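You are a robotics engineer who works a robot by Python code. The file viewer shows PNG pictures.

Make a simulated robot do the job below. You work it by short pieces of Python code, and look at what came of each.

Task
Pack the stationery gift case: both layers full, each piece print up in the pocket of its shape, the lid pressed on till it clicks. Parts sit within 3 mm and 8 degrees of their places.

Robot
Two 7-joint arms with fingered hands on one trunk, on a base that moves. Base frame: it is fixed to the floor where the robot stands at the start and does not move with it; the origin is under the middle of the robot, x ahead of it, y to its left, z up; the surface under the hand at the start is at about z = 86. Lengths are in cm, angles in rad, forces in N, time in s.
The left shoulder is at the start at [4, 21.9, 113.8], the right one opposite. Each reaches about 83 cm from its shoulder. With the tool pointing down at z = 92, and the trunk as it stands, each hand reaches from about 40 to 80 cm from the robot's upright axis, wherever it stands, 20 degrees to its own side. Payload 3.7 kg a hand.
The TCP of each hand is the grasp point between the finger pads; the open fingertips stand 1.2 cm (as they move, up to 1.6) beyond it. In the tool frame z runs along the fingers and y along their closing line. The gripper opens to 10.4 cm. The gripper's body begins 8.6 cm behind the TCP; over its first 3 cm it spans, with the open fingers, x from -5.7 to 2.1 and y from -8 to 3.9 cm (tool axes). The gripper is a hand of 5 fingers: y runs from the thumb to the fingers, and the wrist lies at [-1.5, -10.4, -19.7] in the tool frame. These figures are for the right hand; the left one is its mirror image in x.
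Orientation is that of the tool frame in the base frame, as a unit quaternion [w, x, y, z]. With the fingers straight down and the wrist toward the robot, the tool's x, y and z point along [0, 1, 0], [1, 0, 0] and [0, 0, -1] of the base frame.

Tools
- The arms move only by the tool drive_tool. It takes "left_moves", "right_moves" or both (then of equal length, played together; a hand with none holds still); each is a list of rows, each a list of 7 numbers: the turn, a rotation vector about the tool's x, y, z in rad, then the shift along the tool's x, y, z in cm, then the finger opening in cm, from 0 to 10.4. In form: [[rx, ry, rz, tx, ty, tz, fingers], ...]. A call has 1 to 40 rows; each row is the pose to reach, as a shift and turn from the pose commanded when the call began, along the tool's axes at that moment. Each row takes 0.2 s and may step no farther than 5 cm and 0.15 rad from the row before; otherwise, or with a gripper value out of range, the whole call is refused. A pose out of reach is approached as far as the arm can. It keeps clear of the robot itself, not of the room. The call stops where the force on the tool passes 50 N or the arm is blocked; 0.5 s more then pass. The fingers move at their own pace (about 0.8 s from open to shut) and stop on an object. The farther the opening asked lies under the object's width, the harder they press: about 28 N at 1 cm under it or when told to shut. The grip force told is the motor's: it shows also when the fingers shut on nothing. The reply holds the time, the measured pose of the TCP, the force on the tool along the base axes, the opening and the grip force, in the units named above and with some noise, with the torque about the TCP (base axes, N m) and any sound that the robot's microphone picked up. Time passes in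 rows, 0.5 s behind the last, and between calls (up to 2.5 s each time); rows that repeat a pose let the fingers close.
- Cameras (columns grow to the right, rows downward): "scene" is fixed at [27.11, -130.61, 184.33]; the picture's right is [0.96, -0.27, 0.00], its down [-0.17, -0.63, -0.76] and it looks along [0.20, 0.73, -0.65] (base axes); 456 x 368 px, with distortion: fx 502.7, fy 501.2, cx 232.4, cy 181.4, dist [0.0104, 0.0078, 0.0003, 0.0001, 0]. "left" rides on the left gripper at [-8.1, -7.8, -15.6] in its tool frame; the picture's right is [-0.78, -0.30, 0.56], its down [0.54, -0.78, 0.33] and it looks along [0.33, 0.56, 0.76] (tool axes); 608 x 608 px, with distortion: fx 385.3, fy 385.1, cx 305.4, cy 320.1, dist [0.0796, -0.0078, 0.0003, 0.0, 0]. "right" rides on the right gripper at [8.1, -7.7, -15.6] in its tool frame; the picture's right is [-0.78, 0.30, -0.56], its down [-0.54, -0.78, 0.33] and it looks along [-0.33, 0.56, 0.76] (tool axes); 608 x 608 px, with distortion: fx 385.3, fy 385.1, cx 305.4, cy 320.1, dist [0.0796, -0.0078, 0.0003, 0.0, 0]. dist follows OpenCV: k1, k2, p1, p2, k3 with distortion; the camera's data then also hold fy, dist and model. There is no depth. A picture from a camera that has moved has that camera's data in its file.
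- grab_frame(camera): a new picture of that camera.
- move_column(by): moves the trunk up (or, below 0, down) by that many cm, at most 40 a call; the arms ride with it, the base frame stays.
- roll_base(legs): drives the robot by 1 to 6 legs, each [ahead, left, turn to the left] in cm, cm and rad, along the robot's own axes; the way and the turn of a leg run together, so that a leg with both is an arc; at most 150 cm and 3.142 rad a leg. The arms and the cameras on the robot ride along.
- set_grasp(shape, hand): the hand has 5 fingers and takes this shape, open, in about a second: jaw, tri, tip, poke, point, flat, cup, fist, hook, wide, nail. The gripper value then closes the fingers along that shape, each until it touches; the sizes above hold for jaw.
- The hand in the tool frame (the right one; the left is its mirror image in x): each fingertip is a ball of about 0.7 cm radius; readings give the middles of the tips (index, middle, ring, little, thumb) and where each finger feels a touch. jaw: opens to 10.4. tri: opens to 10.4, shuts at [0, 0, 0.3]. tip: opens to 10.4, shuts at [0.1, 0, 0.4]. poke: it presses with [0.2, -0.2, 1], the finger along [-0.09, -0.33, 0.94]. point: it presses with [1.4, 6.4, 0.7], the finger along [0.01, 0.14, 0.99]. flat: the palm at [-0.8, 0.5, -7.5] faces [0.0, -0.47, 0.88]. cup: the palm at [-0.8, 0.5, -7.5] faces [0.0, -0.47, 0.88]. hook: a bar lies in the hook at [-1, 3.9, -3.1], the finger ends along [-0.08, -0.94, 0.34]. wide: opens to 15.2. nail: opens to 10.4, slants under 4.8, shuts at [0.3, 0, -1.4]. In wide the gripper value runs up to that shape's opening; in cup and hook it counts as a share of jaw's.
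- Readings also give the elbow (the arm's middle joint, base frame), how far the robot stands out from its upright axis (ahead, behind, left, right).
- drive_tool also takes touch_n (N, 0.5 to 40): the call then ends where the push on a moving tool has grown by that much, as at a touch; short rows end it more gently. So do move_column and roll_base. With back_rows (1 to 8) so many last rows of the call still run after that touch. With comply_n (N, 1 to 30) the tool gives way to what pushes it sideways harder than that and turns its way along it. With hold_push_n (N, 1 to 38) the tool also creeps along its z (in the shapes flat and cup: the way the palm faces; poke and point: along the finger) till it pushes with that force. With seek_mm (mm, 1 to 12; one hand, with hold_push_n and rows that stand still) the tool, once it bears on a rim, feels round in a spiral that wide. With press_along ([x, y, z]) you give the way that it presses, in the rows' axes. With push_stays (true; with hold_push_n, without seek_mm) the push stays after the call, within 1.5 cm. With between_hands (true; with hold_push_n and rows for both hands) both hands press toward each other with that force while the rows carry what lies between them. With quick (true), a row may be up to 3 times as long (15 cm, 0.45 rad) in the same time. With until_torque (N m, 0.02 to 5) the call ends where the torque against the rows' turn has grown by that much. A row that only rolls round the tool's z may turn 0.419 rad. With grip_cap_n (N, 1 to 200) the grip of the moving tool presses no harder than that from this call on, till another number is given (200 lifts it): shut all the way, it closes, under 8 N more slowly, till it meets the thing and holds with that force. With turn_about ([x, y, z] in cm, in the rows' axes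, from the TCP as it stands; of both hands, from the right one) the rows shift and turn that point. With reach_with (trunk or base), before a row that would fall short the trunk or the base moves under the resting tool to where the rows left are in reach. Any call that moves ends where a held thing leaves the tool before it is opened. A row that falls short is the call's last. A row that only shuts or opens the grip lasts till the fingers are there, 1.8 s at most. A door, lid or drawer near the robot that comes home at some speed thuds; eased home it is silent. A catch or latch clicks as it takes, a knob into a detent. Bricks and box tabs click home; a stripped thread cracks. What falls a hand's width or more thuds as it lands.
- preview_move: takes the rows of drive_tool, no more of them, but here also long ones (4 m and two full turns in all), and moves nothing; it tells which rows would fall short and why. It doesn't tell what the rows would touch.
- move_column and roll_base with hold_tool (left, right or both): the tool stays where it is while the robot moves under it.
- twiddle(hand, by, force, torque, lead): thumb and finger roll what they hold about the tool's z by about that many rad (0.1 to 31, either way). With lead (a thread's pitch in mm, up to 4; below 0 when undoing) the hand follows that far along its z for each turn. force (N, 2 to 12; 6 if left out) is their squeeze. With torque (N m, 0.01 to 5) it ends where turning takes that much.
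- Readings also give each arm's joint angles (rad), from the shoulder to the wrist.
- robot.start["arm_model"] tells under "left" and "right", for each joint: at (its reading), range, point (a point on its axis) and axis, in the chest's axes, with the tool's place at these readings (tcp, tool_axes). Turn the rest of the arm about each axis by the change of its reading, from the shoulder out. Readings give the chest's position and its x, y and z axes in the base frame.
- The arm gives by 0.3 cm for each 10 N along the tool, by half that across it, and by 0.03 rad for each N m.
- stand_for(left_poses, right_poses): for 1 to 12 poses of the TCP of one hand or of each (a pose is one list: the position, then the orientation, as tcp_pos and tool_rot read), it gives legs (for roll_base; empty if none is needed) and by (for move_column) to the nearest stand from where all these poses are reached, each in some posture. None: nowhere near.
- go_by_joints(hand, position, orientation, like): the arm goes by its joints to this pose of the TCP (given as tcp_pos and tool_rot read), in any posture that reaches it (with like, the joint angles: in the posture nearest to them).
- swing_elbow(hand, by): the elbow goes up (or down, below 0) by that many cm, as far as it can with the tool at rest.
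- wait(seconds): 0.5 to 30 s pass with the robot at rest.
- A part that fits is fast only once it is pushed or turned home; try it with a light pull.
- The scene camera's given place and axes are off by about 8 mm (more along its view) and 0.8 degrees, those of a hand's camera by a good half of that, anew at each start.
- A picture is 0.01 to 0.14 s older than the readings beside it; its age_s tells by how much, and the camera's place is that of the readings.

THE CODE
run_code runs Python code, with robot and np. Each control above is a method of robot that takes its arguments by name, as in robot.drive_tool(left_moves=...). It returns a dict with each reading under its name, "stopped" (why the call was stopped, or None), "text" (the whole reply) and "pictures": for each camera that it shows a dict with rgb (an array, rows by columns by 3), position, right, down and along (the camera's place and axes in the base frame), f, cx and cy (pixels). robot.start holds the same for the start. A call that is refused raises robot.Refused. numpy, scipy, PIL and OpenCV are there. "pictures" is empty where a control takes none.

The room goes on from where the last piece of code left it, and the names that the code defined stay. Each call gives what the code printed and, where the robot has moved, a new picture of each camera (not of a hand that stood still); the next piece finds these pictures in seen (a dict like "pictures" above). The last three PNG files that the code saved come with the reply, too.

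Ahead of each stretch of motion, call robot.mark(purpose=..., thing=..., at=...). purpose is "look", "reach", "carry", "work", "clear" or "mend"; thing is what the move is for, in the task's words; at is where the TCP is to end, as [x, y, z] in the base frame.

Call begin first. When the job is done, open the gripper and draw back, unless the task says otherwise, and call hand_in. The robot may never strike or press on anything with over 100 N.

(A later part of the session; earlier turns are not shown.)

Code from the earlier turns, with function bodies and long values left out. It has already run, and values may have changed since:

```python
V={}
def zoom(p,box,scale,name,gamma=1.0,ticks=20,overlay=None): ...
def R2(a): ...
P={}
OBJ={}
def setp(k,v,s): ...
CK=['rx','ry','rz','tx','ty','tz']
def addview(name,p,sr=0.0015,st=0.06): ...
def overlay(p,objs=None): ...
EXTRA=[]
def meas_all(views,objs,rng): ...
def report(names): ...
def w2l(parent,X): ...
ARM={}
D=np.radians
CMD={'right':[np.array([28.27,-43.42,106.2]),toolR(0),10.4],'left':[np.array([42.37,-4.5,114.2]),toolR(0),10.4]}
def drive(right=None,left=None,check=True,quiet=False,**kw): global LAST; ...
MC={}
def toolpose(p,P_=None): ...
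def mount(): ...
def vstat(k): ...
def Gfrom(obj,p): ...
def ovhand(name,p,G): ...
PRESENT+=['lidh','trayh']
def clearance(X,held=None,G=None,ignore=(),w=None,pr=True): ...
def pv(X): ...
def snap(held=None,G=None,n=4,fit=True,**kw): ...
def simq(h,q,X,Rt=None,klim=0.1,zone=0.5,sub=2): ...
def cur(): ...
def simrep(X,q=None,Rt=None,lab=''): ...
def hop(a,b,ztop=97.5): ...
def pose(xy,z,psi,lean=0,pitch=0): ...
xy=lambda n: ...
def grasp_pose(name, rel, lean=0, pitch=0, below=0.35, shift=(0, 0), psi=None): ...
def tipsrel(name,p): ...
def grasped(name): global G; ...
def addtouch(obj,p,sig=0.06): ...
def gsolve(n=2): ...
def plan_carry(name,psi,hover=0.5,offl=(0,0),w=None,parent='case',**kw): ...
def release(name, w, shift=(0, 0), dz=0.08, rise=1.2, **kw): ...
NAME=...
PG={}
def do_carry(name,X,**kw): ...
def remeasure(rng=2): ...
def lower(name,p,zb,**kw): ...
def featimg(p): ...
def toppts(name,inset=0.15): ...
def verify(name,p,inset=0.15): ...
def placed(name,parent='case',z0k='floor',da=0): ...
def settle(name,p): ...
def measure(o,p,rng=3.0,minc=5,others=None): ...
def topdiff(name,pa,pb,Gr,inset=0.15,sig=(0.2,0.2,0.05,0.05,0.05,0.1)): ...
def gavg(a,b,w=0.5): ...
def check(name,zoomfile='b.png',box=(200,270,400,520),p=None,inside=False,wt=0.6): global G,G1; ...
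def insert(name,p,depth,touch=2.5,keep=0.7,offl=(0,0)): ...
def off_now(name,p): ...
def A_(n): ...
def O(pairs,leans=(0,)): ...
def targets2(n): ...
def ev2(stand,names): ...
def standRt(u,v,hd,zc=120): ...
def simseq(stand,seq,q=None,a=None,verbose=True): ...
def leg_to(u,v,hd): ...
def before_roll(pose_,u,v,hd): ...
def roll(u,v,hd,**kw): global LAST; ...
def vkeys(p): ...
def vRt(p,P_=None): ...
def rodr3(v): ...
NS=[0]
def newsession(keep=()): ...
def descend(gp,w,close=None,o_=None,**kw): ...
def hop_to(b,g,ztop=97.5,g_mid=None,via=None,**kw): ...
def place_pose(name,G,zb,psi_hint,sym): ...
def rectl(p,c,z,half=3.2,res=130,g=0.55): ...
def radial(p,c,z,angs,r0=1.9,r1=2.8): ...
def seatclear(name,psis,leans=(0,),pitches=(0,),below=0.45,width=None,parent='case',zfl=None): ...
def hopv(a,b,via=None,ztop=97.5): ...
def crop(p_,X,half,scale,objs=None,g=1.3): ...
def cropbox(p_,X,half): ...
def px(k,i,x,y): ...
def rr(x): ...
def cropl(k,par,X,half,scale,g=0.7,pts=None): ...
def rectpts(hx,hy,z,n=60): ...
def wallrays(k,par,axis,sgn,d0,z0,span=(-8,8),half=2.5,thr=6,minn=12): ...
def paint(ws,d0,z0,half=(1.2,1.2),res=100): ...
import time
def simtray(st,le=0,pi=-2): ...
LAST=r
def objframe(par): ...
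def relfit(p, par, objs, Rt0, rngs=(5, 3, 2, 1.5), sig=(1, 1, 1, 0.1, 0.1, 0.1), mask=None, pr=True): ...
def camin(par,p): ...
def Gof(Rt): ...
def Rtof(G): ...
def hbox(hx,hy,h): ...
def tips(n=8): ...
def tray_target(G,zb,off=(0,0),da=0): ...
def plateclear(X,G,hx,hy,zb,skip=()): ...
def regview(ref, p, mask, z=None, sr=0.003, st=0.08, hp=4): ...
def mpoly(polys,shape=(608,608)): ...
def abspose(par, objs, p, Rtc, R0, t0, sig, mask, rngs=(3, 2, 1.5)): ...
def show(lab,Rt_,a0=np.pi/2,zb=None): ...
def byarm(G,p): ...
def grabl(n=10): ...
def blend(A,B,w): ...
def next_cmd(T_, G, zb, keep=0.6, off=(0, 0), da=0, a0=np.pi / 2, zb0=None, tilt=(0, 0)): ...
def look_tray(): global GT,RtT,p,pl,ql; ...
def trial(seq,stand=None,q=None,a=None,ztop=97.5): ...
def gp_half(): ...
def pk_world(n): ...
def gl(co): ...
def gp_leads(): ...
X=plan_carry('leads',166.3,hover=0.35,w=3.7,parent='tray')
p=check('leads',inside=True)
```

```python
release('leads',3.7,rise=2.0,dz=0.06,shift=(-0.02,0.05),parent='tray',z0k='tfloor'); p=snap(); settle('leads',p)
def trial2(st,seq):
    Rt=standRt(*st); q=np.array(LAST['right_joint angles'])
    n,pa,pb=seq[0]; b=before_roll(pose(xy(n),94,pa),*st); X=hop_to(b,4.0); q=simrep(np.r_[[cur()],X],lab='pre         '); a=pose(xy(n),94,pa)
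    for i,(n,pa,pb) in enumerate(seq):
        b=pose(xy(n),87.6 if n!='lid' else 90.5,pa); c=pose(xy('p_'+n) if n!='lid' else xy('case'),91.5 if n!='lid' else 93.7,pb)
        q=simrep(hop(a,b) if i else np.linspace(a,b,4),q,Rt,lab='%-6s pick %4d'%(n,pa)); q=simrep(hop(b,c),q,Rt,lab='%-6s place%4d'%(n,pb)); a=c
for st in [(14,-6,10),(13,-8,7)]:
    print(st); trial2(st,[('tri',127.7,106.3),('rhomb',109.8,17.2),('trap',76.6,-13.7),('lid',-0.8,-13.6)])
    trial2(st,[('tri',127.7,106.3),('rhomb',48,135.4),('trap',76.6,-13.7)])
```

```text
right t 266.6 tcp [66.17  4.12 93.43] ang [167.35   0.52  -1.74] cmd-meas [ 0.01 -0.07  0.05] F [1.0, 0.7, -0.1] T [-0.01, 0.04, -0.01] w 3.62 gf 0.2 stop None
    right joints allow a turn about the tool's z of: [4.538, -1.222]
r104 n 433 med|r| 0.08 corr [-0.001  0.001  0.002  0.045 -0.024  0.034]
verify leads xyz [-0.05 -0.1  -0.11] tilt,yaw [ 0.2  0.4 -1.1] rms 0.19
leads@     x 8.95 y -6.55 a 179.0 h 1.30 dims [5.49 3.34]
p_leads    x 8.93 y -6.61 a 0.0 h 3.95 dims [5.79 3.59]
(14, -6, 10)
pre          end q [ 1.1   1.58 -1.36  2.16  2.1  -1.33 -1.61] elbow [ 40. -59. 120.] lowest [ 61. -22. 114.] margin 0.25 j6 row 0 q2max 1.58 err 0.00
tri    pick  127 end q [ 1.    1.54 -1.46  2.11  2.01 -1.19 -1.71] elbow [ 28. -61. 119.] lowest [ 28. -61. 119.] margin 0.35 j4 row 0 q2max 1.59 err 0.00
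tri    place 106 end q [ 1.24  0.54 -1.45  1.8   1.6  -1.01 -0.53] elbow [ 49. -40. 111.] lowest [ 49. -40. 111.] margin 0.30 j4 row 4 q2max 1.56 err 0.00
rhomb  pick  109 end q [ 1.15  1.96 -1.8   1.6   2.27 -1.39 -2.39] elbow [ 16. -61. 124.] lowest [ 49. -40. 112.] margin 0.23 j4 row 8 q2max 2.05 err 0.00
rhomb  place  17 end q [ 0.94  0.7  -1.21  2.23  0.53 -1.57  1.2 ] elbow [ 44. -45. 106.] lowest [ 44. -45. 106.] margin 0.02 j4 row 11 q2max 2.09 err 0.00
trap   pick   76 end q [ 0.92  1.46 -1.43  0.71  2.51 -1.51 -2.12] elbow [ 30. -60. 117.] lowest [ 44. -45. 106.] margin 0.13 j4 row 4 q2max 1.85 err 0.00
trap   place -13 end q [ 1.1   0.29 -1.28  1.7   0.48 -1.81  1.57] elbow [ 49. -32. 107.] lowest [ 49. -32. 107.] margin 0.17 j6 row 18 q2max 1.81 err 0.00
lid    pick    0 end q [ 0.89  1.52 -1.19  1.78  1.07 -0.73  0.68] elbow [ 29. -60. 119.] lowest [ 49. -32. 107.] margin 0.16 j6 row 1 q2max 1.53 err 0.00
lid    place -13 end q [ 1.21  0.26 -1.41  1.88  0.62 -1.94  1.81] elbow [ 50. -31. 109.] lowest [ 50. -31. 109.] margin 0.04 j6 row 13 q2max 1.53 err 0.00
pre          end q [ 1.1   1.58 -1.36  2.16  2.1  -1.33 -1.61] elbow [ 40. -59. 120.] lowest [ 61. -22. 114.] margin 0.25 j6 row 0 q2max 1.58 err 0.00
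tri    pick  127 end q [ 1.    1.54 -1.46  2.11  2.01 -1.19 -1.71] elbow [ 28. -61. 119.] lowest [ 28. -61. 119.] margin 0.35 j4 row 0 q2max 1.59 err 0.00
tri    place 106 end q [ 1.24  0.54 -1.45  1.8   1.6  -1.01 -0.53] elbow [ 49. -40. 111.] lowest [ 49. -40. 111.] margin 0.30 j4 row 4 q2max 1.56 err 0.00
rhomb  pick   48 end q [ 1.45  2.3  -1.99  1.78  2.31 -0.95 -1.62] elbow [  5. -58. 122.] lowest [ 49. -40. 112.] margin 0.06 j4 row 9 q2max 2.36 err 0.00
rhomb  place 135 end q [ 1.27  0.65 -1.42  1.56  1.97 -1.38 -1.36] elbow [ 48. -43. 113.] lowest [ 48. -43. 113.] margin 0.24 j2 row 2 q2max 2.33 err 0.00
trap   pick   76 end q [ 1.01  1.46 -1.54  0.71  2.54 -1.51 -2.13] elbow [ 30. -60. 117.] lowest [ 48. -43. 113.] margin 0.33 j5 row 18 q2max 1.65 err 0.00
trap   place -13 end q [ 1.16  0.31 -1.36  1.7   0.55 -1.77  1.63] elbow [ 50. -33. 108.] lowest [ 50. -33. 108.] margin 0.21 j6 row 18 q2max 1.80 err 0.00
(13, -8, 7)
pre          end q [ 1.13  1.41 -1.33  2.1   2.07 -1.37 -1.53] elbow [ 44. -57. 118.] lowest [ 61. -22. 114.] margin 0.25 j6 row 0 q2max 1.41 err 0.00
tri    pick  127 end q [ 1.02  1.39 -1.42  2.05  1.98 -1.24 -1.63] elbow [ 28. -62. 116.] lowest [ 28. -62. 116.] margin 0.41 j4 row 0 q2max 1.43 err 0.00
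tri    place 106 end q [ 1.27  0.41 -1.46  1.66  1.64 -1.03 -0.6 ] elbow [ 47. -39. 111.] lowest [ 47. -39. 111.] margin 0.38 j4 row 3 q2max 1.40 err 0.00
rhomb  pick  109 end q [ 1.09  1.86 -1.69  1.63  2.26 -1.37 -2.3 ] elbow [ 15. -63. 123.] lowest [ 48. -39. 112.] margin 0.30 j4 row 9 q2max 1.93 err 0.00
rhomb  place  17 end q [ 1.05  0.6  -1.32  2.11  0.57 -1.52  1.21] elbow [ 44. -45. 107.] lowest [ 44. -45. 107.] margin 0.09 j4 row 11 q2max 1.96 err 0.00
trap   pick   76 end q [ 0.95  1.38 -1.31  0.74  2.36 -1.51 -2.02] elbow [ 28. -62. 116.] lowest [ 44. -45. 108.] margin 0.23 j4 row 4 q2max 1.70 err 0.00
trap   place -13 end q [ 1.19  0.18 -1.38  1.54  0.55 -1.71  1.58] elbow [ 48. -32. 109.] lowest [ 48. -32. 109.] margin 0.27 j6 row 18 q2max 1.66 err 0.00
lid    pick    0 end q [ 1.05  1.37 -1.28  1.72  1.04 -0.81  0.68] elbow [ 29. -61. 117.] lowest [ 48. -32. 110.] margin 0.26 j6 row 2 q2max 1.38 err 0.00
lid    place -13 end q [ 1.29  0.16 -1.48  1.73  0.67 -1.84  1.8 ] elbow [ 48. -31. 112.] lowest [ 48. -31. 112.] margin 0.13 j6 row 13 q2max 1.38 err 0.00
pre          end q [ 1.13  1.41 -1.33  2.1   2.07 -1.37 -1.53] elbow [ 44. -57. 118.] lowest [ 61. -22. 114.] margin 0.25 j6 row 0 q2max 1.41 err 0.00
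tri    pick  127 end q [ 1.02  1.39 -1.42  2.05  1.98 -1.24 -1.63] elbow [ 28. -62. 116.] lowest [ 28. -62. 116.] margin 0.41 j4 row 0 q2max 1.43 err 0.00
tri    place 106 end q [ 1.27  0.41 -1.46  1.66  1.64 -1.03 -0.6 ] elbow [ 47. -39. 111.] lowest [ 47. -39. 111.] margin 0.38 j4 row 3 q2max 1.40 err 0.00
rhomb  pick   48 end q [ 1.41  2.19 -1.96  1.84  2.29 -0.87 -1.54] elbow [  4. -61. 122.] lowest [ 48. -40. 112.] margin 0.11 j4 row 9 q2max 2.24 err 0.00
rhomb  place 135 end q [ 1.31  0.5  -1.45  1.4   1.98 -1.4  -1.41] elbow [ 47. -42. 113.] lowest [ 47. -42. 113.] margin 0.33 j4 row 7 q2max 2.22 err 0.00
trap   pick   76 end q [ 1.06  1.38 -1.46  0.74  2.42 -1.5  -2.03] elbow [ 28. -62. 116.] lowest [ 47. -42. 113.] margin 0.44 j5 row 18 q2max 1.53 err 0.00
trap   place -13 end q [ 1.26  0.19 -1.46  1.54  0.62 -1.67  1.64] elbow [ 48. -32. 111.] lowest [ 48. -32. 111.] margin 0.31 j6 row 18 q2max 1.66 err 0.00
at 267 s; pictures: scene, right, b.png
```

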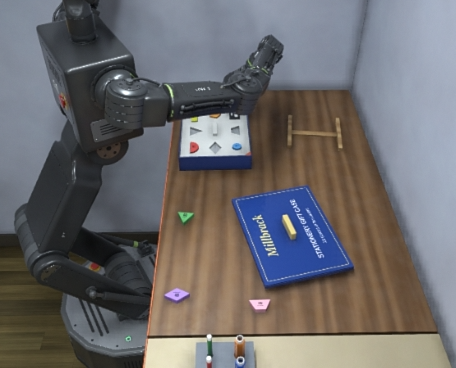

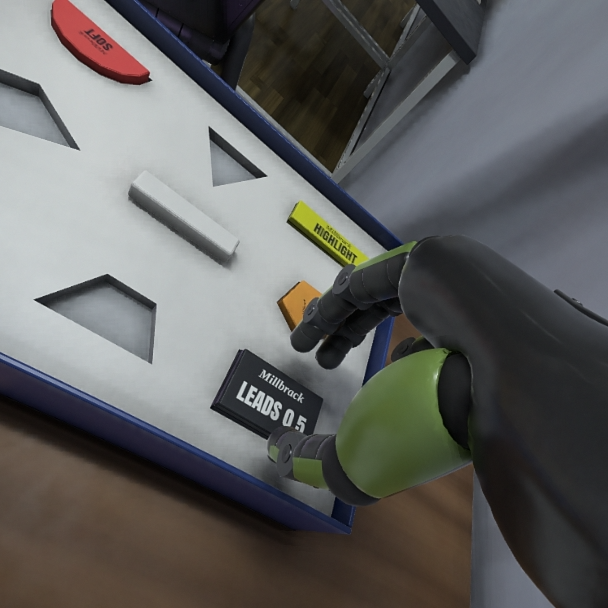

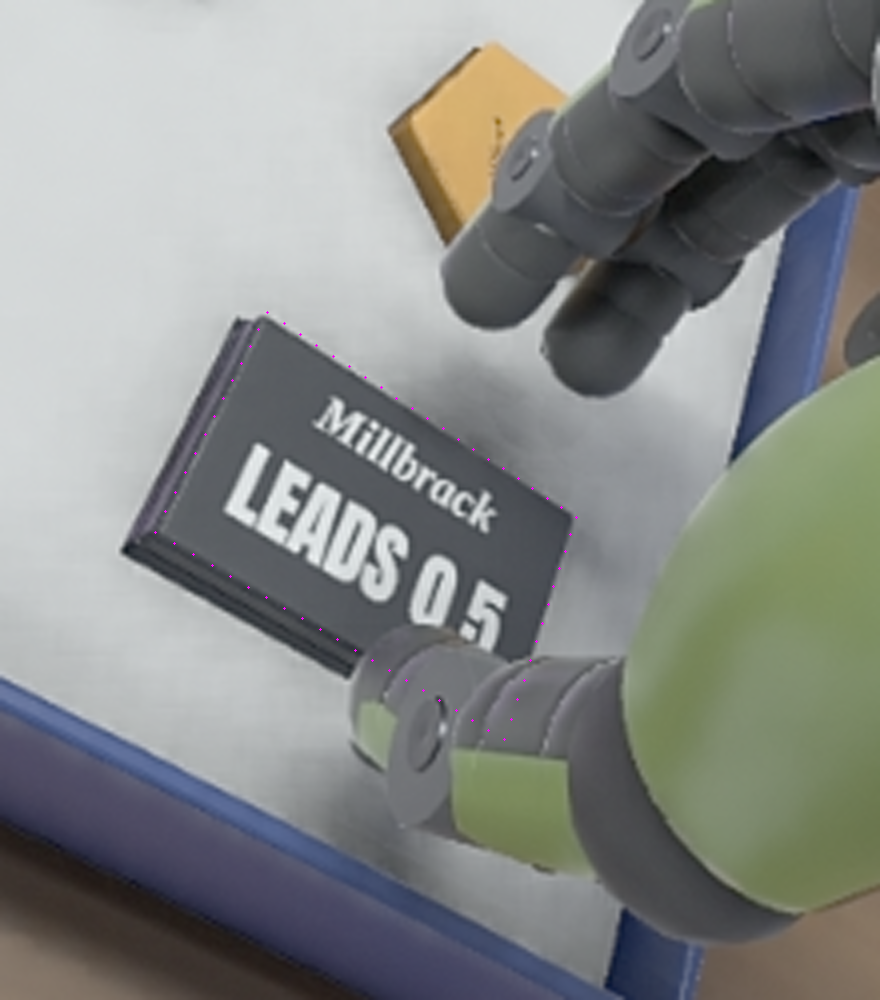

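```python
def score(st,seq,pr=False):
    Rt=standRt(*st); q=np.array(LAST['right_joint angles']); A=ARM['right']; out=[]
    def run(X,q,Rt):
        o=simq('right',q,X,Rt); m=np.minimum(o[:,:7]-A['rng'][:,0],A['rng'][:,1]-o[:,:7]); out.append(round(float(m.min()-o[:,10].max()),2)); return o[-1,:7]
    n,pa,pb=seq[0]; b=before_roll(pose(xy(n),94,pa),*st); q=run(np.r_[[cur()],hop_to(b,4.0)][::2],q,None); a=pose(xy(n),94,pa)
    for i,(n,pa,pb) in enumerate(seq):
        b=pose(xy(n),87.6 if n!='lid' else 90.5,pa); c=pose(xy('p_'+n) if n!='lid' else xy('case'),91.5 if n!='lid' else 93.7,pb)
        q=run(hop(a,b) if i else np.linspace(a,b,4),q,Rt); q=run(hop(b,c),q,Rt); a=c
    return out
t0=time.time()
S1=[('tri',127.7,106.3),('rhomb',109.8,17.2),('trap',76.6,-13.7),('lid',-0.8,-13.6)]
S2=[('tri',127.7,106.3),('rhomb',48,135.4),('trap',76.6,-13.7),('lid',-0.8,-13.6)]
for st in [(11,-10,7),(10,-12,7),(11,-12,4),(12,-14,4),(9,-13,10),(13,-12,0),(11,-16,4)]:
    print(st,score(st,S1),score(st,S2)[3:],round(time.time()-t0))
```

```text
(11, -10, 7) [0.26, 0.49, 0.47, 0.37, 0.18, 0.32, 0.33, 0.31, 0.18] [0.17, 0.37, 0.48, 0.37, 0.36, 0.23] 1
(10, -12, 7) [0.26, 0.53, 0.52, 0.41, 0.22, 0.38, 0.38, 0.35, 0.23] [0.19, 0.38, 0.5, 0.42, 0.4, 0.27] 3
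(11, -12, 4) [0.26, 0.53, 0.52, 0.41, 0.22, 0.39, 0.39, 0.37, 0.24] [0.19, 0.37, 0.5, 0.4, 0.41, 0.28] 4
(12, -14, 4) [0.26, 0.5, 0.49, 0.37, 0.2, 0.37, 0.32, 0.33, 0.24] [0.14, 0.3, 0.54, 0.33, 0.34, 0.28] 6
(9, -13, 10) [0.26, 0.53, 0.52, 0.41, 0.23, 0.39, 0.38, 0.35, 0.22] [0.19, 0.38, 0.48, 0.42, 0.4, 0.27] 7
(13, -12, 0) [0.26, 0.51, 0.5, 0.38, 0.2, 0.37, 0.3, 0.31, 0.25] [0.16, 0.34, 0.51, 0.3, 0.31, 0.28] 8
(11, -16, 4) [0.26, 0.55, 0.47, 0.41, 0.25, 0.44, 0.24, 0.26, 0.26] [0.16, 0.31, 0.52, 0.25, 0.26, 0.26] 10
at 267 s; pictures: none, as the robot has not moved
```

```python
ST=(10.5,-12,6)
def gp_tri(below=0.26):
    return grasp_pose('tri',120,0,-2,below=below,shift=R2(D(120))@[0.22,0])
gp=gp_tri(); b=before_roll(gp+[0,0,7.0,0,0,0],*ST); X=hop_to(b,4.8,ztop=97); X0=np.r_[[cur()],X]
clearance(X0); clearance(np.array([np.r_[b,4.8],np.r_[gp+[0,0,7,0,0,0],4.8]])); simrep(X0); print(pv(X),b)
robot.mark(purpose='reach',thing=NAME['tri'],at=gp[:3].tolist())
r=drive(X); r=roll(*ST)
p=snap(fit=False); pr_=p; pl=grabl()
zoom(p,(0,0,608,608),1.6,'a.png',0.8,0,overlay(p,['tri','case','lid']+[n for n in PRESENT if n.endswith('@')]))
```

```text
clear [('case', (1.53, 0.0, [0.0, -2.6, 0.3])), ('leads@', (1.83, 0.0, [0.0, -2.6, 0.3]))]
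clear []
 end q [ 1.16  1.23 -1.31  1.97  2.08 -1.41 -1.47] elbow [ 49. -54. 116.] lowest [ 61. -22. 114.] margin 0.25 j6 row 0 q2max 1.23 err 0.00
every row is in reach [ 58.172 -24.283  94.528   2.363   0.     -0.035]
right t 269.9 tcp [ 58.33 -24.3   94.49] ang [135.43  -0.14  -1.81] cmd-meas [-0.16  0.02  0.04] F [0.2, 0.7, 0.3] T [0.01, 0.02, -0.03] w 4.63 gf 0.0 stop None
    right joints allow a turn about the tool's z of: [1.571, -2.269]
right t 271.9 tcp [ 40.83 -35.25  94.57] ang [127.55  -0.19  -1.99] cmd-meas [ 0.06  0.07 -0.06] F [-0.1, -0.1, 0.0] T [-0.04, -0.03, -0.01] w 4.63 gf 0.1 stop None
leg [-15.38, -3.52, -0.1373] base [6.91, -14.81, 0.107] wanted [  7.04 -14.31] 0.105 chest [6.76, -14.86, 120.39] [[0.9943, 0.1064, -0.0005], [-0.1064, 0.9943, 0.0017], [0.0007, -0.0017, 1.0]]
at 272 s; pictures: scene, right, left, a.png
```

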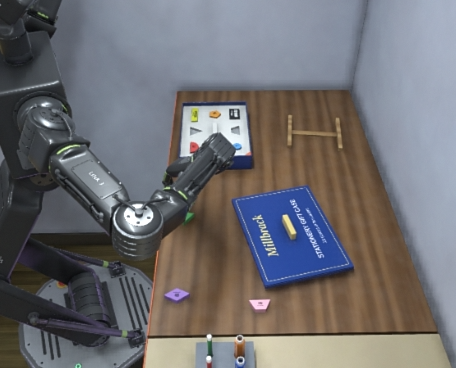

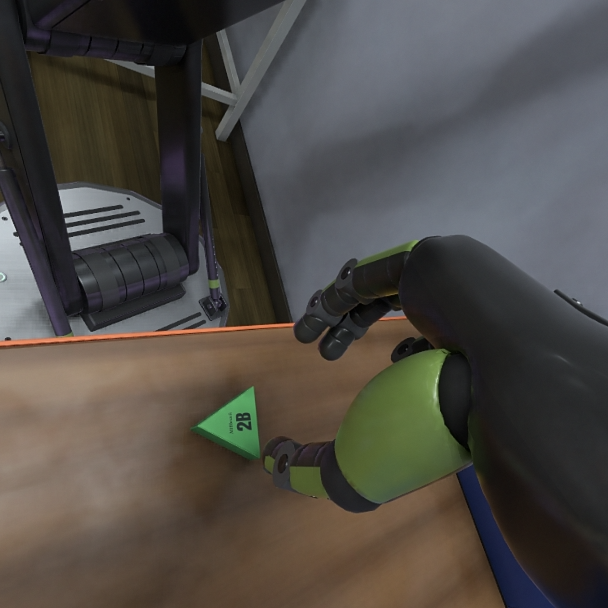

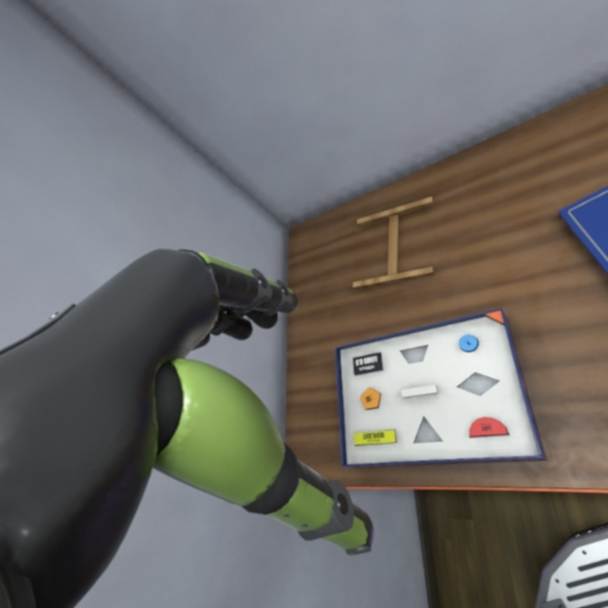

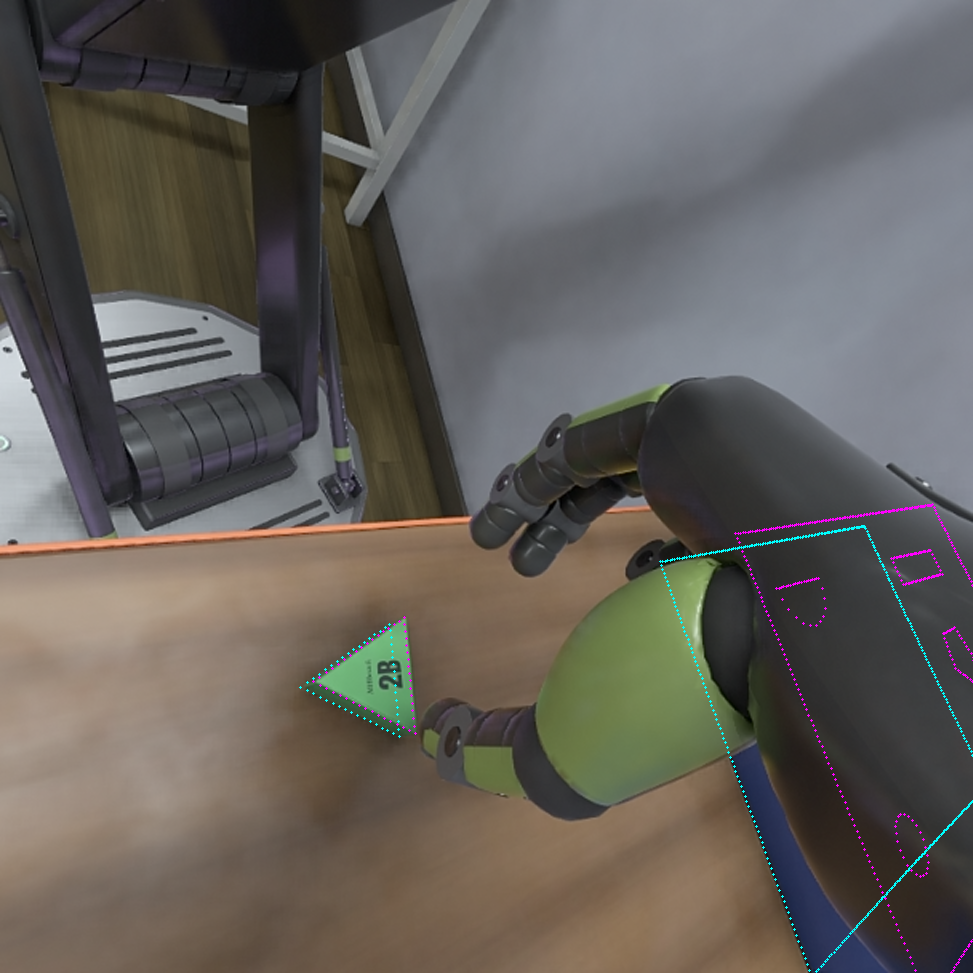

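```python
addview('l4',pl); pl['mask']=mpoly([[(300,470),(345,478),(378,520),(378,556),(300,556)]]); pl['objs']=list(PRESENT)
newsession(keep=(pr_['name'],'l4'))
for rng in (4,3,2,1.5):
    for k in (pr_['name'],'l4'): MC[k]=meas_all([k],[n for n in V[k]['objs'] if not OBJ[n].get('skip')],rng)
    sd=gsolve(2)
vstat(pr_['name']); vstat('l4')
print([(k,round(float(P[k]),4)) for k in P if k.startswith('s%d.'%(NS[0]-1))])
report(['case','tray','tri','lid']); print(w2l('case',vRt(pl)[1]))
zoom(pl,(320,290,560,480),5,'a.png',0.8,0,overlay(pl,[n for n in PRESENT if n not in('rim',)]))
zoom(pr_,(170,360,300,480),6,'b.png',0.8,0,overlay(pr_,['tri']))
print(CMD['right'][0]-toolpose(pr_)[0])
```

```text
r105 n 76 med|r| 0.13 corr [-0.001 -0.001 -0.    -0.081  0.066 -0.034]
l4 n 172 med|r| 0.12 corr [ 0.     0.001  0.001  0.004  0.016 -0.036]
[('s2.x', 0.0522), ('s2.y', -0.1118), ('s2.a', 0.0009), ('s2.z', 0.0057)]
case       x 57.78 y -2.99 a -13.7 h 5.27 dims [21.8 29.8]
tray       x 57.80 y -3.10 a 76.2 h 3.94 dims [29.   21.01  2.31]
tri        x 41.26 y -35.51 a 7.5 h 1.25 dims [4.41 3.83]
lid        x 65.78 y -49.01 a -0.8 h 2.43 dims [22.4  30.48]
[-15.381 -19.946  67.798]
[-0.022  0.022  0.018]
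at 272 s; pictures: a.png, b.png
```

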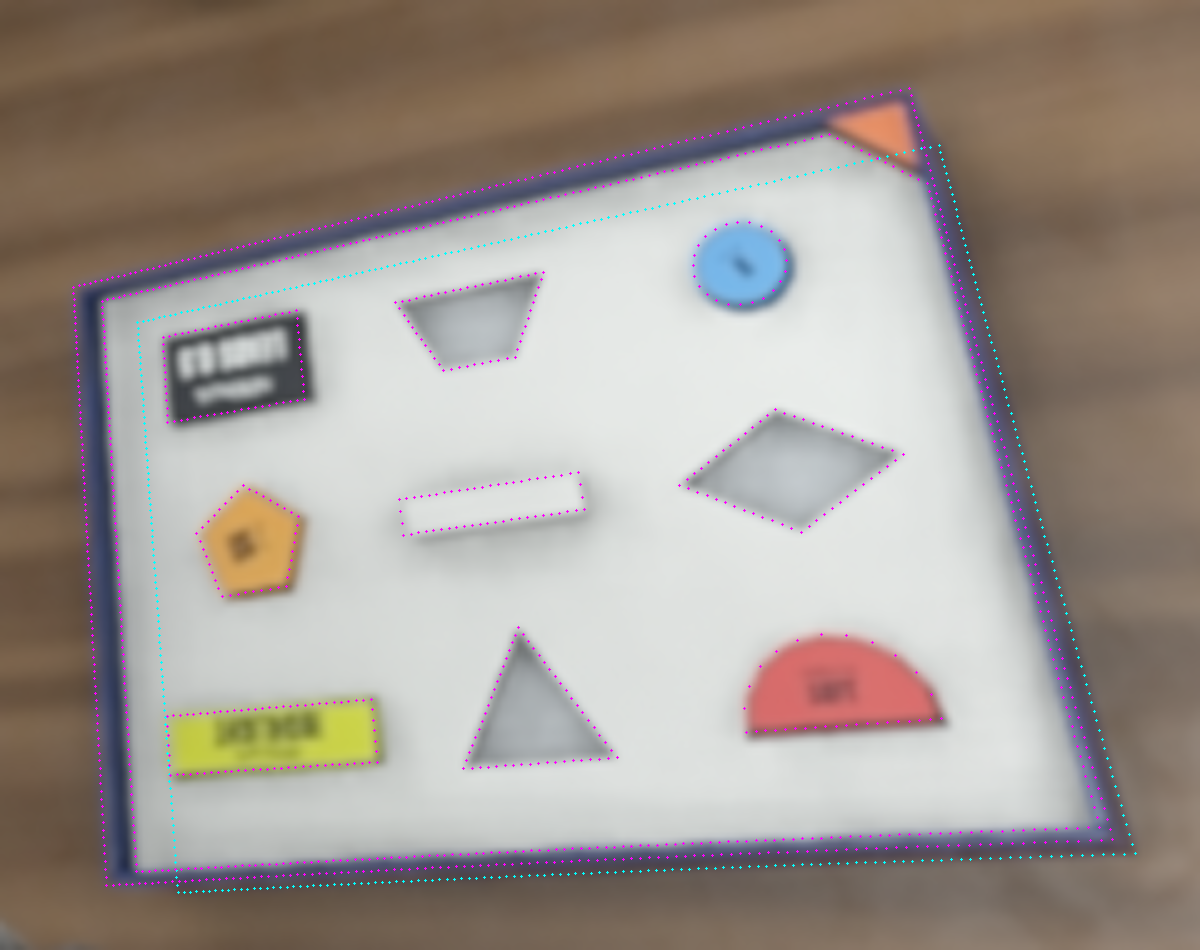

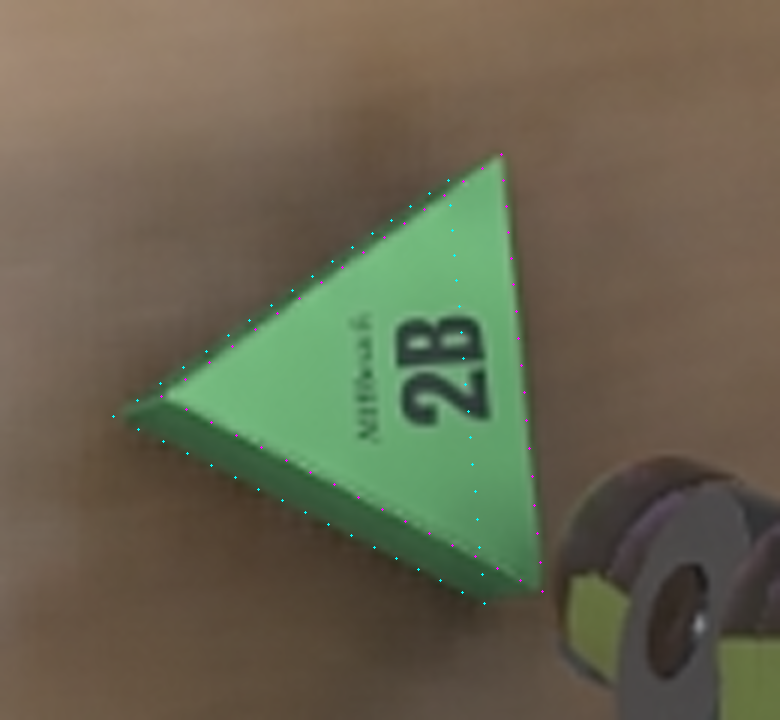

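```python
gp=gp_tri(0.25); clearance(np.array([cur(),np.r_[gp,4.7]]))
r=descend(gp,4.7,close=1.9,grip_cap_n=8); pg=grasped('tri'); print('touch res',addtouch('tri_g',pg).round(2)); gsolve(1)
G=Gfrom('tri_g',pg); PG['tri']=pg; print(r['right_fingertips'])
zoom(pg,(200,270,400,520),4,'a.png',0.8,0,ovhand('tri',pg,G))
X=plan_carry('tri',106.3,hover=0.35,w=3.4,parent='tray')
```

```text
clear [('tri', (0.38, 1.0, [-0.8, 3.0, 0.4]))]
right t 274.7 tcp [ 41.19 -35.41  87.6 ] ang [127.56  -0.08  -2.03] cmd-meas [-0.04  0.05 -0.07] F [0.4, -0.2, -0.3] T [0.01, -0.03, 0.03] w 2.43 gf 8.0 stop None
    right_mean force: [-0.15, -0.07, -0.03]
    right_touch: [[0.38, 1.67, 0.38], [-0.47, 1.76, 0.4], -, -, [0.04, -1.55, 0.29]]
    right joints allow a turn about the tool's z of: [1.92, -2.269]
r106 n 63 med|r| 0.24 corr [-0.    -0.001  0.    -0.035  0.022  0.045]
tri        x 41.27 y -35.52 a 7.6 h 1.25 dims [4.42 3.83]
tri_g      x 41.21 y -35.54 a 7.5 h 1.25 dims [4.42 3.83]
G [ 0.122 -0.211  1.25 ] tips [[-1.77, 1.5, -0.36], [-0.19, 2.33, -0.32], [1.01, -1.49, -0.33]]
touch res [-0.12  0.2   0.1 ]
[[0.9, 2.0, 0.43], [-0.89, 1.93, 0.39], [-2.48, -0.64, -6.21], [-3.61, -0.81, -6.8], [0.0, -1.97, 0.26]]
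target [51.454 -1.367 91.777] [107.067   0.01   -1.976] 14
clear [('case', (1.2, 14.0, [0.9, 2.9, -0.4])), ('high@', (1.71, 14.0, [-0.8, 2.8, -0.1]))]
seated: clear [('case', (0.92, 1.0, [1.0, 3.3, -0.9])), ('high@', (1.3, 1.0, [-0.8, 3.2, -0.6]))]
carry end q [ 1.23  0.22 -1.35  1.34  1.68 -1.11 -0.79] elbow [ 43. -38. 110.] lowest [ 43. -38. 110.] margin 0.57 j4 row 3 q2max 1.18 err 0.00
preview every row is in reach
at 275 s; pictures: scene, right, a.png
```

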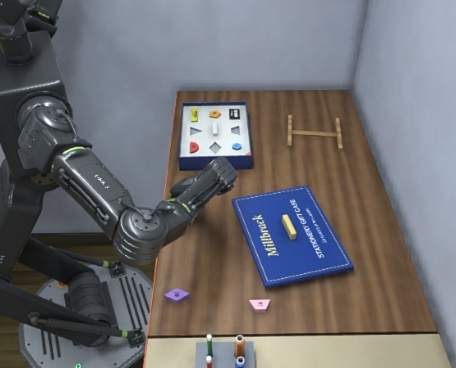

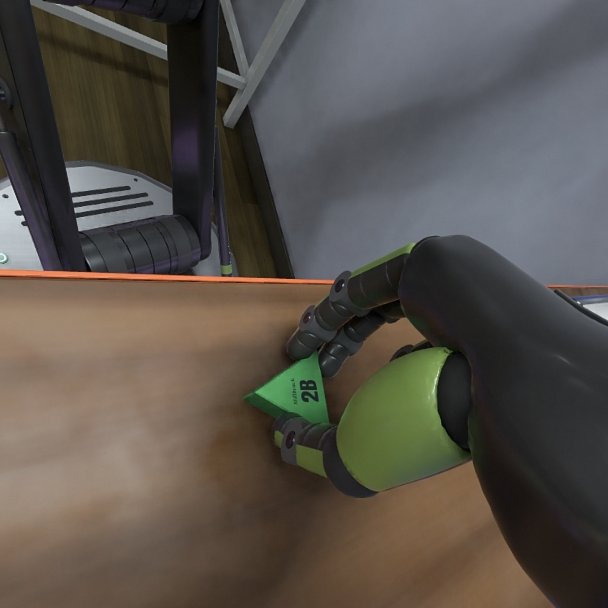

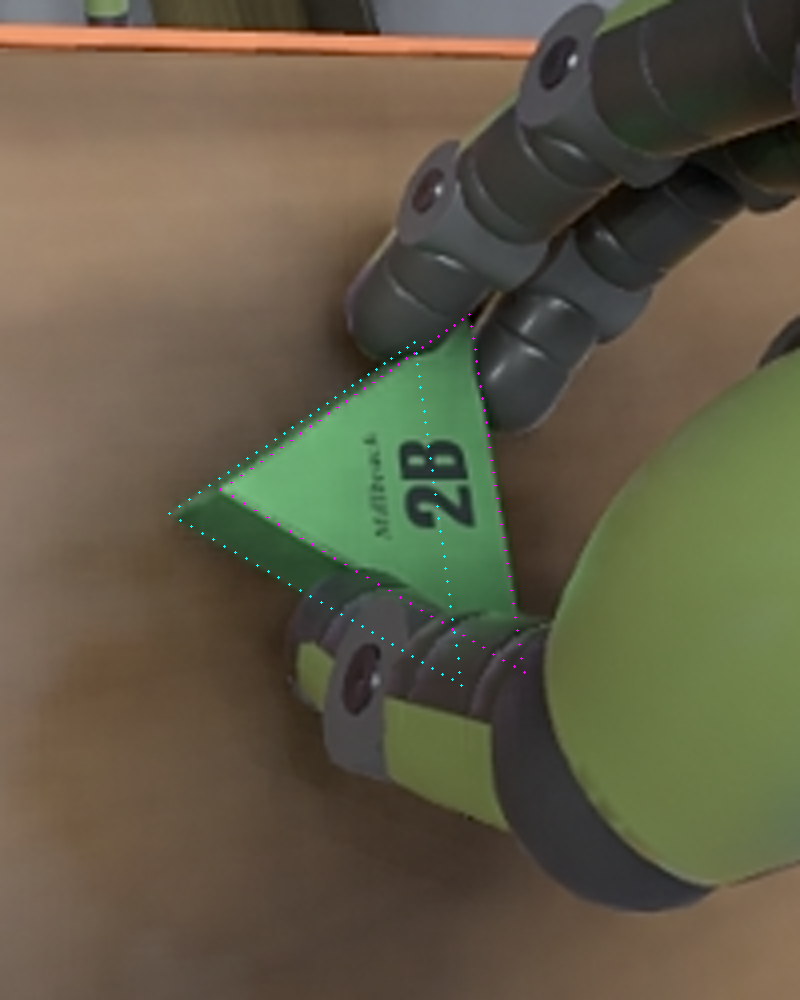

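```python
def fixG(name,z):
    # slide the in-hand estimate along the camera's ray to the height that readings and touches give
    pg=PG[name]; k=pg['name']; G0=Gfrom(name+'_g',pg); Rm,tm=mount(); top=G0[1]+G0[0]@[0,0,0.9]; ray=top-tm; dl=ray*(z-G0[1][2])/ray[2]
    tp,TR=toolpose(pg); R,t=pg['nom']; pg['nom']=(R,t-TR@dl); pg['Rt']=vRt(pg); MC.pop(k,None)
    for c in CK: setp(k+'.v'+c,P[k+'.v'+c],1e-4)
    for s in('.x','.y','.a'): setp(name+'_g'+s,P[name+'_g'+s],1e-4)
    return Gfrom(name+'_g',pg)
print(len(EXTRA),EXTRA[-1][0][:8]); 
while any('tri_g.x'==k for k in EXTRA[-1][0]): EXTRA.pop()
G=fixG('tri',1.41); print(G[1],tipsrel('tri_g',pg).tolist())
zoom(pg,(200,270,400,520),4,'a.png',0.8,0,ovhand('tri',pg,G))
X=plan_carry('tri',106.3,hover=0.35,w=3.4,parent='tray')
p=do_carry('tri',X,wt=0.9)
```

```text
35 ['tri_g.x', 'tri_g.y', 'tri_g.a', 'tri.h', 'zt', 'tri.d0', 'tri.d1', 'right.rx']
[ 0.013 -0.141  1.41 ] [[-1.84, 1.35, -0.2], [-0.27, 2.21, -0.16], [0.97, -1.6, -0.17]]
target [51.406 -1.458 91.917] [107.067   0.01   -1.976] 14
clear [('case', (1.24, 14.0, [0.9, 2.7, -0.1])), ('high@', (1.87, 14.0, [-0.8, 2.8, -0.1]))]
seated: clear [('case', (0.95, 1.0, [1.0, 3.3, -0.9])), ('high@', (1.46, 0.0, [-0.8, 3.2, -0.6]))]
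carry end q [ 1.23  0.23 -1.35  1.35  1.68 -1.11 -0.79] elbow [ 43. -38. 110.] lowest [ 43. -38. 110.] margin 0.56 j4 row 3 q2max 1.18 err 0.00
preview every row is in reach
right t 278.5 tcp [51.45 -1.56 91.87] ang [106.91  -0.04  -1.85] cmd-meas [-0.04  0.1   0.05] F [-0.5, -0.3, -0.2] T [-0.02, 0.0, 0.02] w 2.62 gf 8.1 stop None
    right_touch: [[0.36, 1.8, 0.34], [-0.43, 1.78, 0.34], -, -, [0.02, -1.39, 0.27]]
    right joints allow a turn about the tool's z of: [3.491, -1.222]
[1.234, 0.23, -1.356, 1.356, 1.674, -1.112, -0.777] [43.33, -38.44, 110.66]
r107 n 266 med|r| 0.18 corr [-0.    -0.    -0.002  0.     0.091  0.017]
topdiff [-0.027  0.07   0.008] [0.48 1.4  0.09] rms 0.28
inhand tri d [ 0.048 -0.001  0.001] [-0.22 -0.17  0.51] n 41 med 0.09
inhand tri d [0.029 0.053 0.005] [ 0.56 -1.68 -0.12] n 74 med 0.17
   pick  case axes [ 0.174 -0.052] z 0.40 yaw 0.02 tilt [-0.14  0.29]
   print case axes [0.147 0.018] z 0.41 yaw 0.11 tilt [ 1.11 -0.5 ]
   edge  case axes [0.155 0.002] z 0.40 yaw -0.60 tilt [-1.8  -0.11]
   cmd-cam [-0.143  0.089 -0.049] [-0.02  0.05 -0.32]
p_tri      x -0.00 y 6.59 a -90.0 h 3.94 dims [4.83 4.19]
at 279 s; pictures: scene, right, a.png, b.png
```

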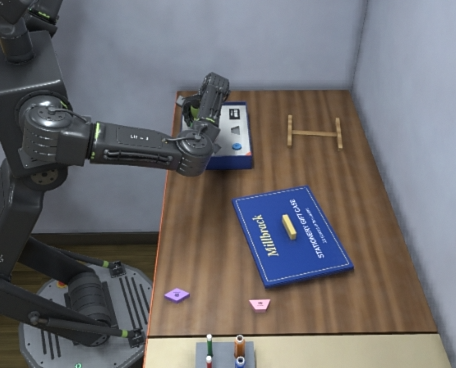

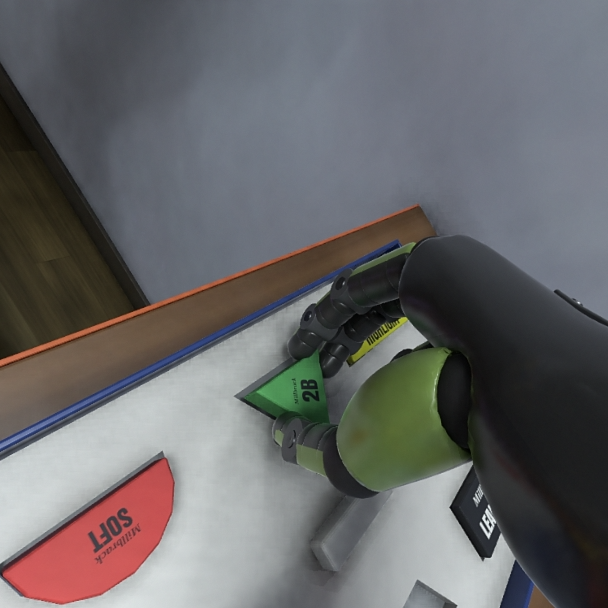

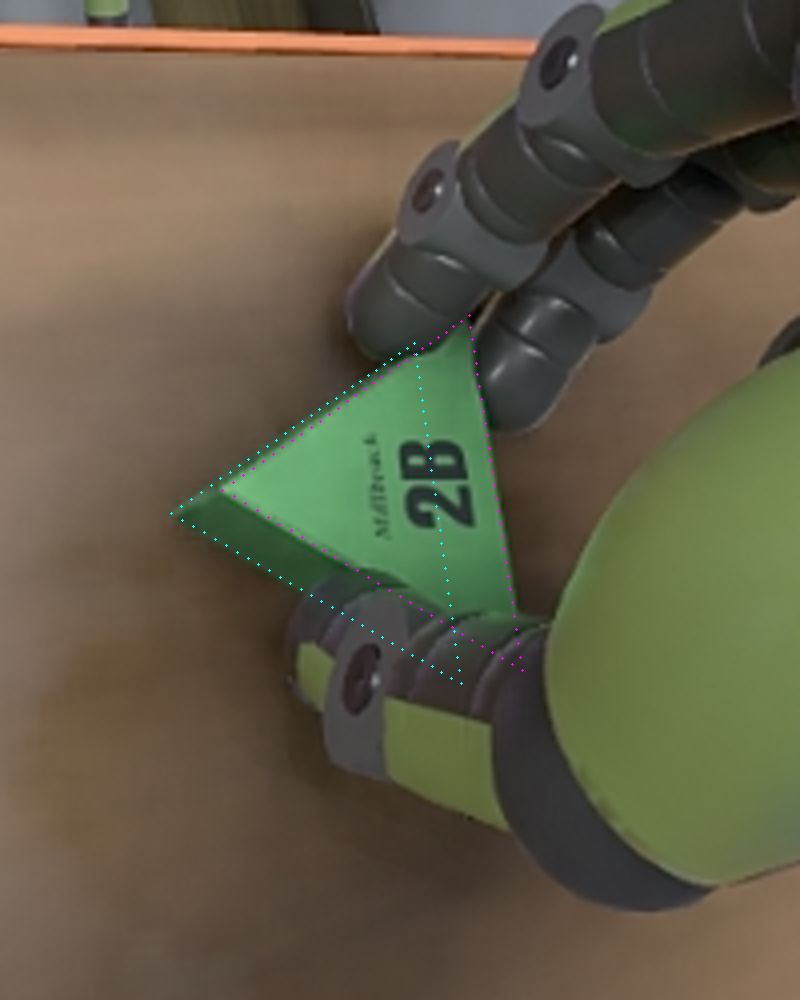

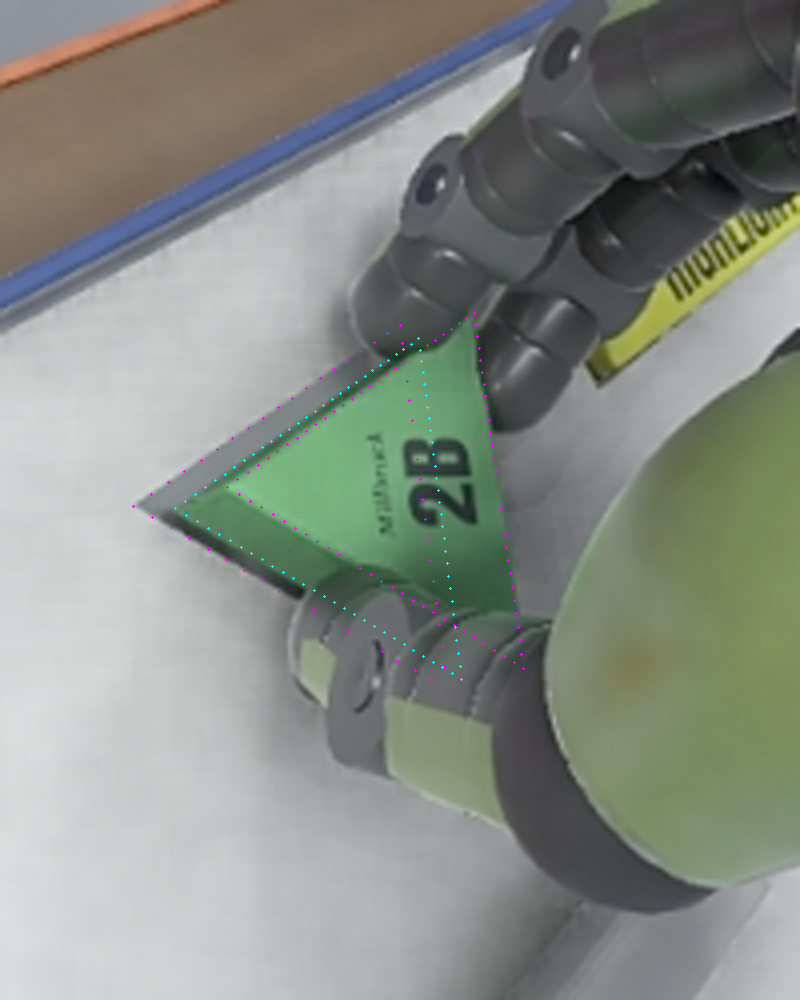

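```python
p=check('tri',p=p,wt=0.55)
lower('tri',p,0.15,keep=0.7); p=check('tri',wt=0.55)
```

```text
topdiff [-0.027  0.07   0.008] [0.48 1.4  0.09] rms 0.28
inhand tri d [ 0.048 -0.001  0.001] [-0.22 -0.17  0.51] n 41 med 0.09
inhand tri d [0.029 0.053 0.005] [ 0.56 -1.68 -0.12] n 74 med 0.17
   pick  case axes [ 0.174 -0.052] z 0.40 yaw 0.02 tilt [-0.14  0.29]
   print case axes [0.147 0.018] z 0.41 yaw 0.11 tilt [ 1.11 -0.5 ]
   edge  case axes [0.155 0.002] z 0.40 yaw -0.60 tilt [-1.8  -0.11]
   cmd-cam [-0.143  0.089 -0.049] [-0.02  0.05 -0.32]
to [51.305 -1.452 91.678] [107.298   0.252  -1.404]
right t 279.4 tcp [51.42 -1.5  91.86] ang [106.91   0.38  -1.33] cmd-meas [-0.11  0.05 -0.18] F [-0.2, 0.1, 0.5] T [-0.01, -0.04, 0.01] w 2.62 gf 8.2 stop None
    right_touch: [[0.42, 1.8, 0.27], [-0.39, 1.64, 0.47], -, -, [-0.08, -1.43, 0.35]]
    right joints allow a turn about the tool's z of: [3.316, -1.222]
r108 n 235 med|r| 0.18 corr [-0.002  0.001 -0.001 -0.012  0.074 -0.053]
topdiff [-0.028  0.08   0.001] [0.64 1.54 0.16] rms 0.28
inhand tri d [0.052 0.    0.001] [-0.22 -0.17  0.51] n 41 med 0.08
inhand tri d [ 0.091 -0.003  0.005] [-1.77 -0.91 -0.03] n 41 med 0.35
   pick  case axes [ 0.105 -0.121] z 0.20 yaw -0.01 tilt [-0.09  0.69]
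   print case axes [ 0.077 -0.041] z 0.19 yaw 0.14 tilt [ 1.26 -0.3 ]
   edge  case axes [ 0.145 -0.124] z 0.20 yaw -0.53 tilt [-0.44  2.37]
   cmd-cam [-0.153  0.125 -0.084] [ 0.23  0.12 -0.11]
at 279 s; pictures: scene, b.png
```

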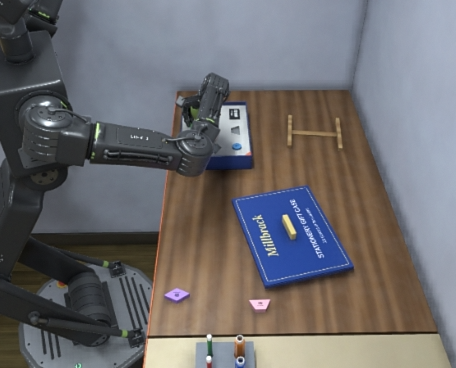

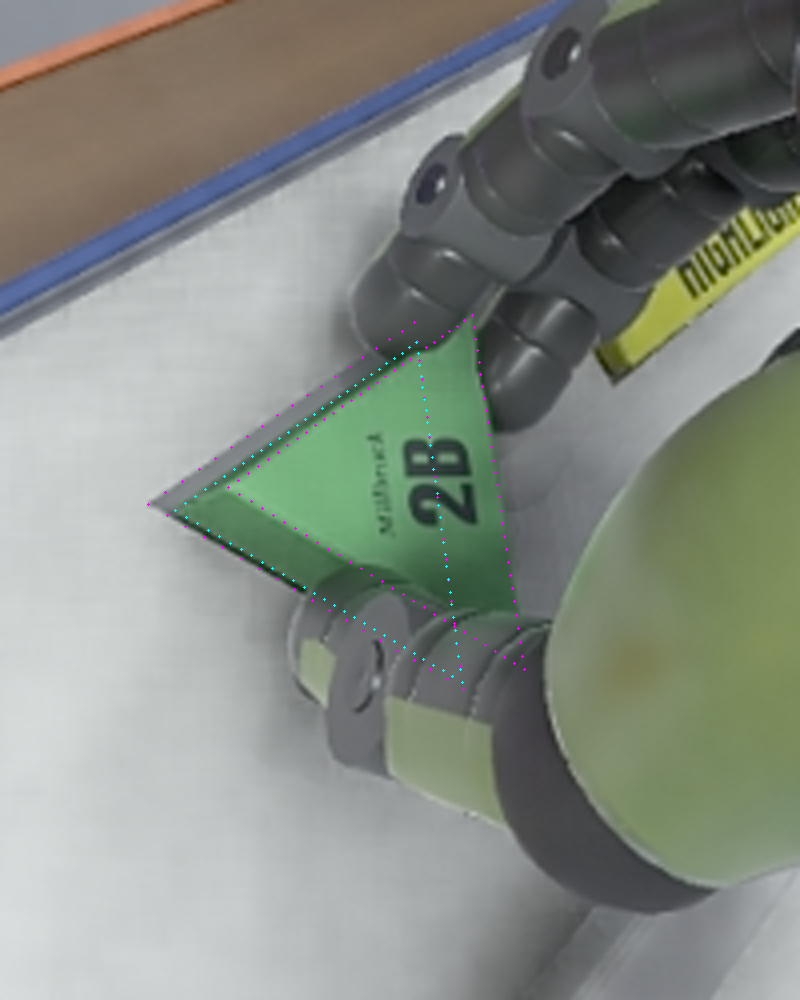

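```python
p=check('tri',p=p,wt=0.8)
insert('tri',p,0.18,touch=6,keep=0.95); p=check('tri',inside=True)
```

```text
topdiff [-0.028  0.08   0.001] [0.64 1.54 0.16] rms 0.28
inhand tri d [0.052 0.    0.001] [-0.22 -0.17  0.51] n 41 med 0.08
inhand tri d [ 0.091 -0.003  0.005] [-1.77 -0.91 -0.03] n 41 med 0.35
   pick  case axes [ 0.105 -0.121] z 0.20 yaw -0.01 tilt [-0.09  0.69]
   print case axes [ 0.077 -0.041] z 0.19 yaw 0.14 tilt [ 1.26 -0.3 ]
   edge  case axes [ 0.145 -0.124] z 0.20 yaw -0.53 tilt [-0.44  2.37]
   cmd-cam [-0.153  0.125 -0.084] [ 0.23  0.12 -0.11]
shift [-0.089  0.065] [-0.12 -1.01  0.1 ] down 0.37
right t 280.5 tcp [51.19 -1.41 91.31] ang [107.01  -0.75  -1.16] cmd-meas [ 0.03  0.02 -0.  ] F [0.3, 1.0, -0.2] T [0.0, -0.03, -0.03] w 2.62 gf 8.0 stop None
    right_touch: [[0.45, 1.78, 0.25], [-0.4, 1.64, 0.46], -, -, [-0.04, -1.34, 0.31]]
    right joints allow a turn about the tool's z of: [3.316, -1.222]
r109 n 214 med|r| 0.15 corr [ 0.     0.    -0.001  0.017  0.015  0.084]
topdiff [-0.029  0.062  0.019] [0.42 1.4  0.11] rms 0.28
   pick  case axes [-0.072 -0.076] z -0.07 yaw 0.03 tilt [-0.95  0.51]
   print case axes [-0.102 -0.014] z -0.05 yaw 0.14 tilt [ 0.31 -0.23]
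   cmd-cam [-0.053  0.11  -0.196] [ 0.05 -0.01 -0.09]
at 281 s; pictures: scene, right, b.png
```

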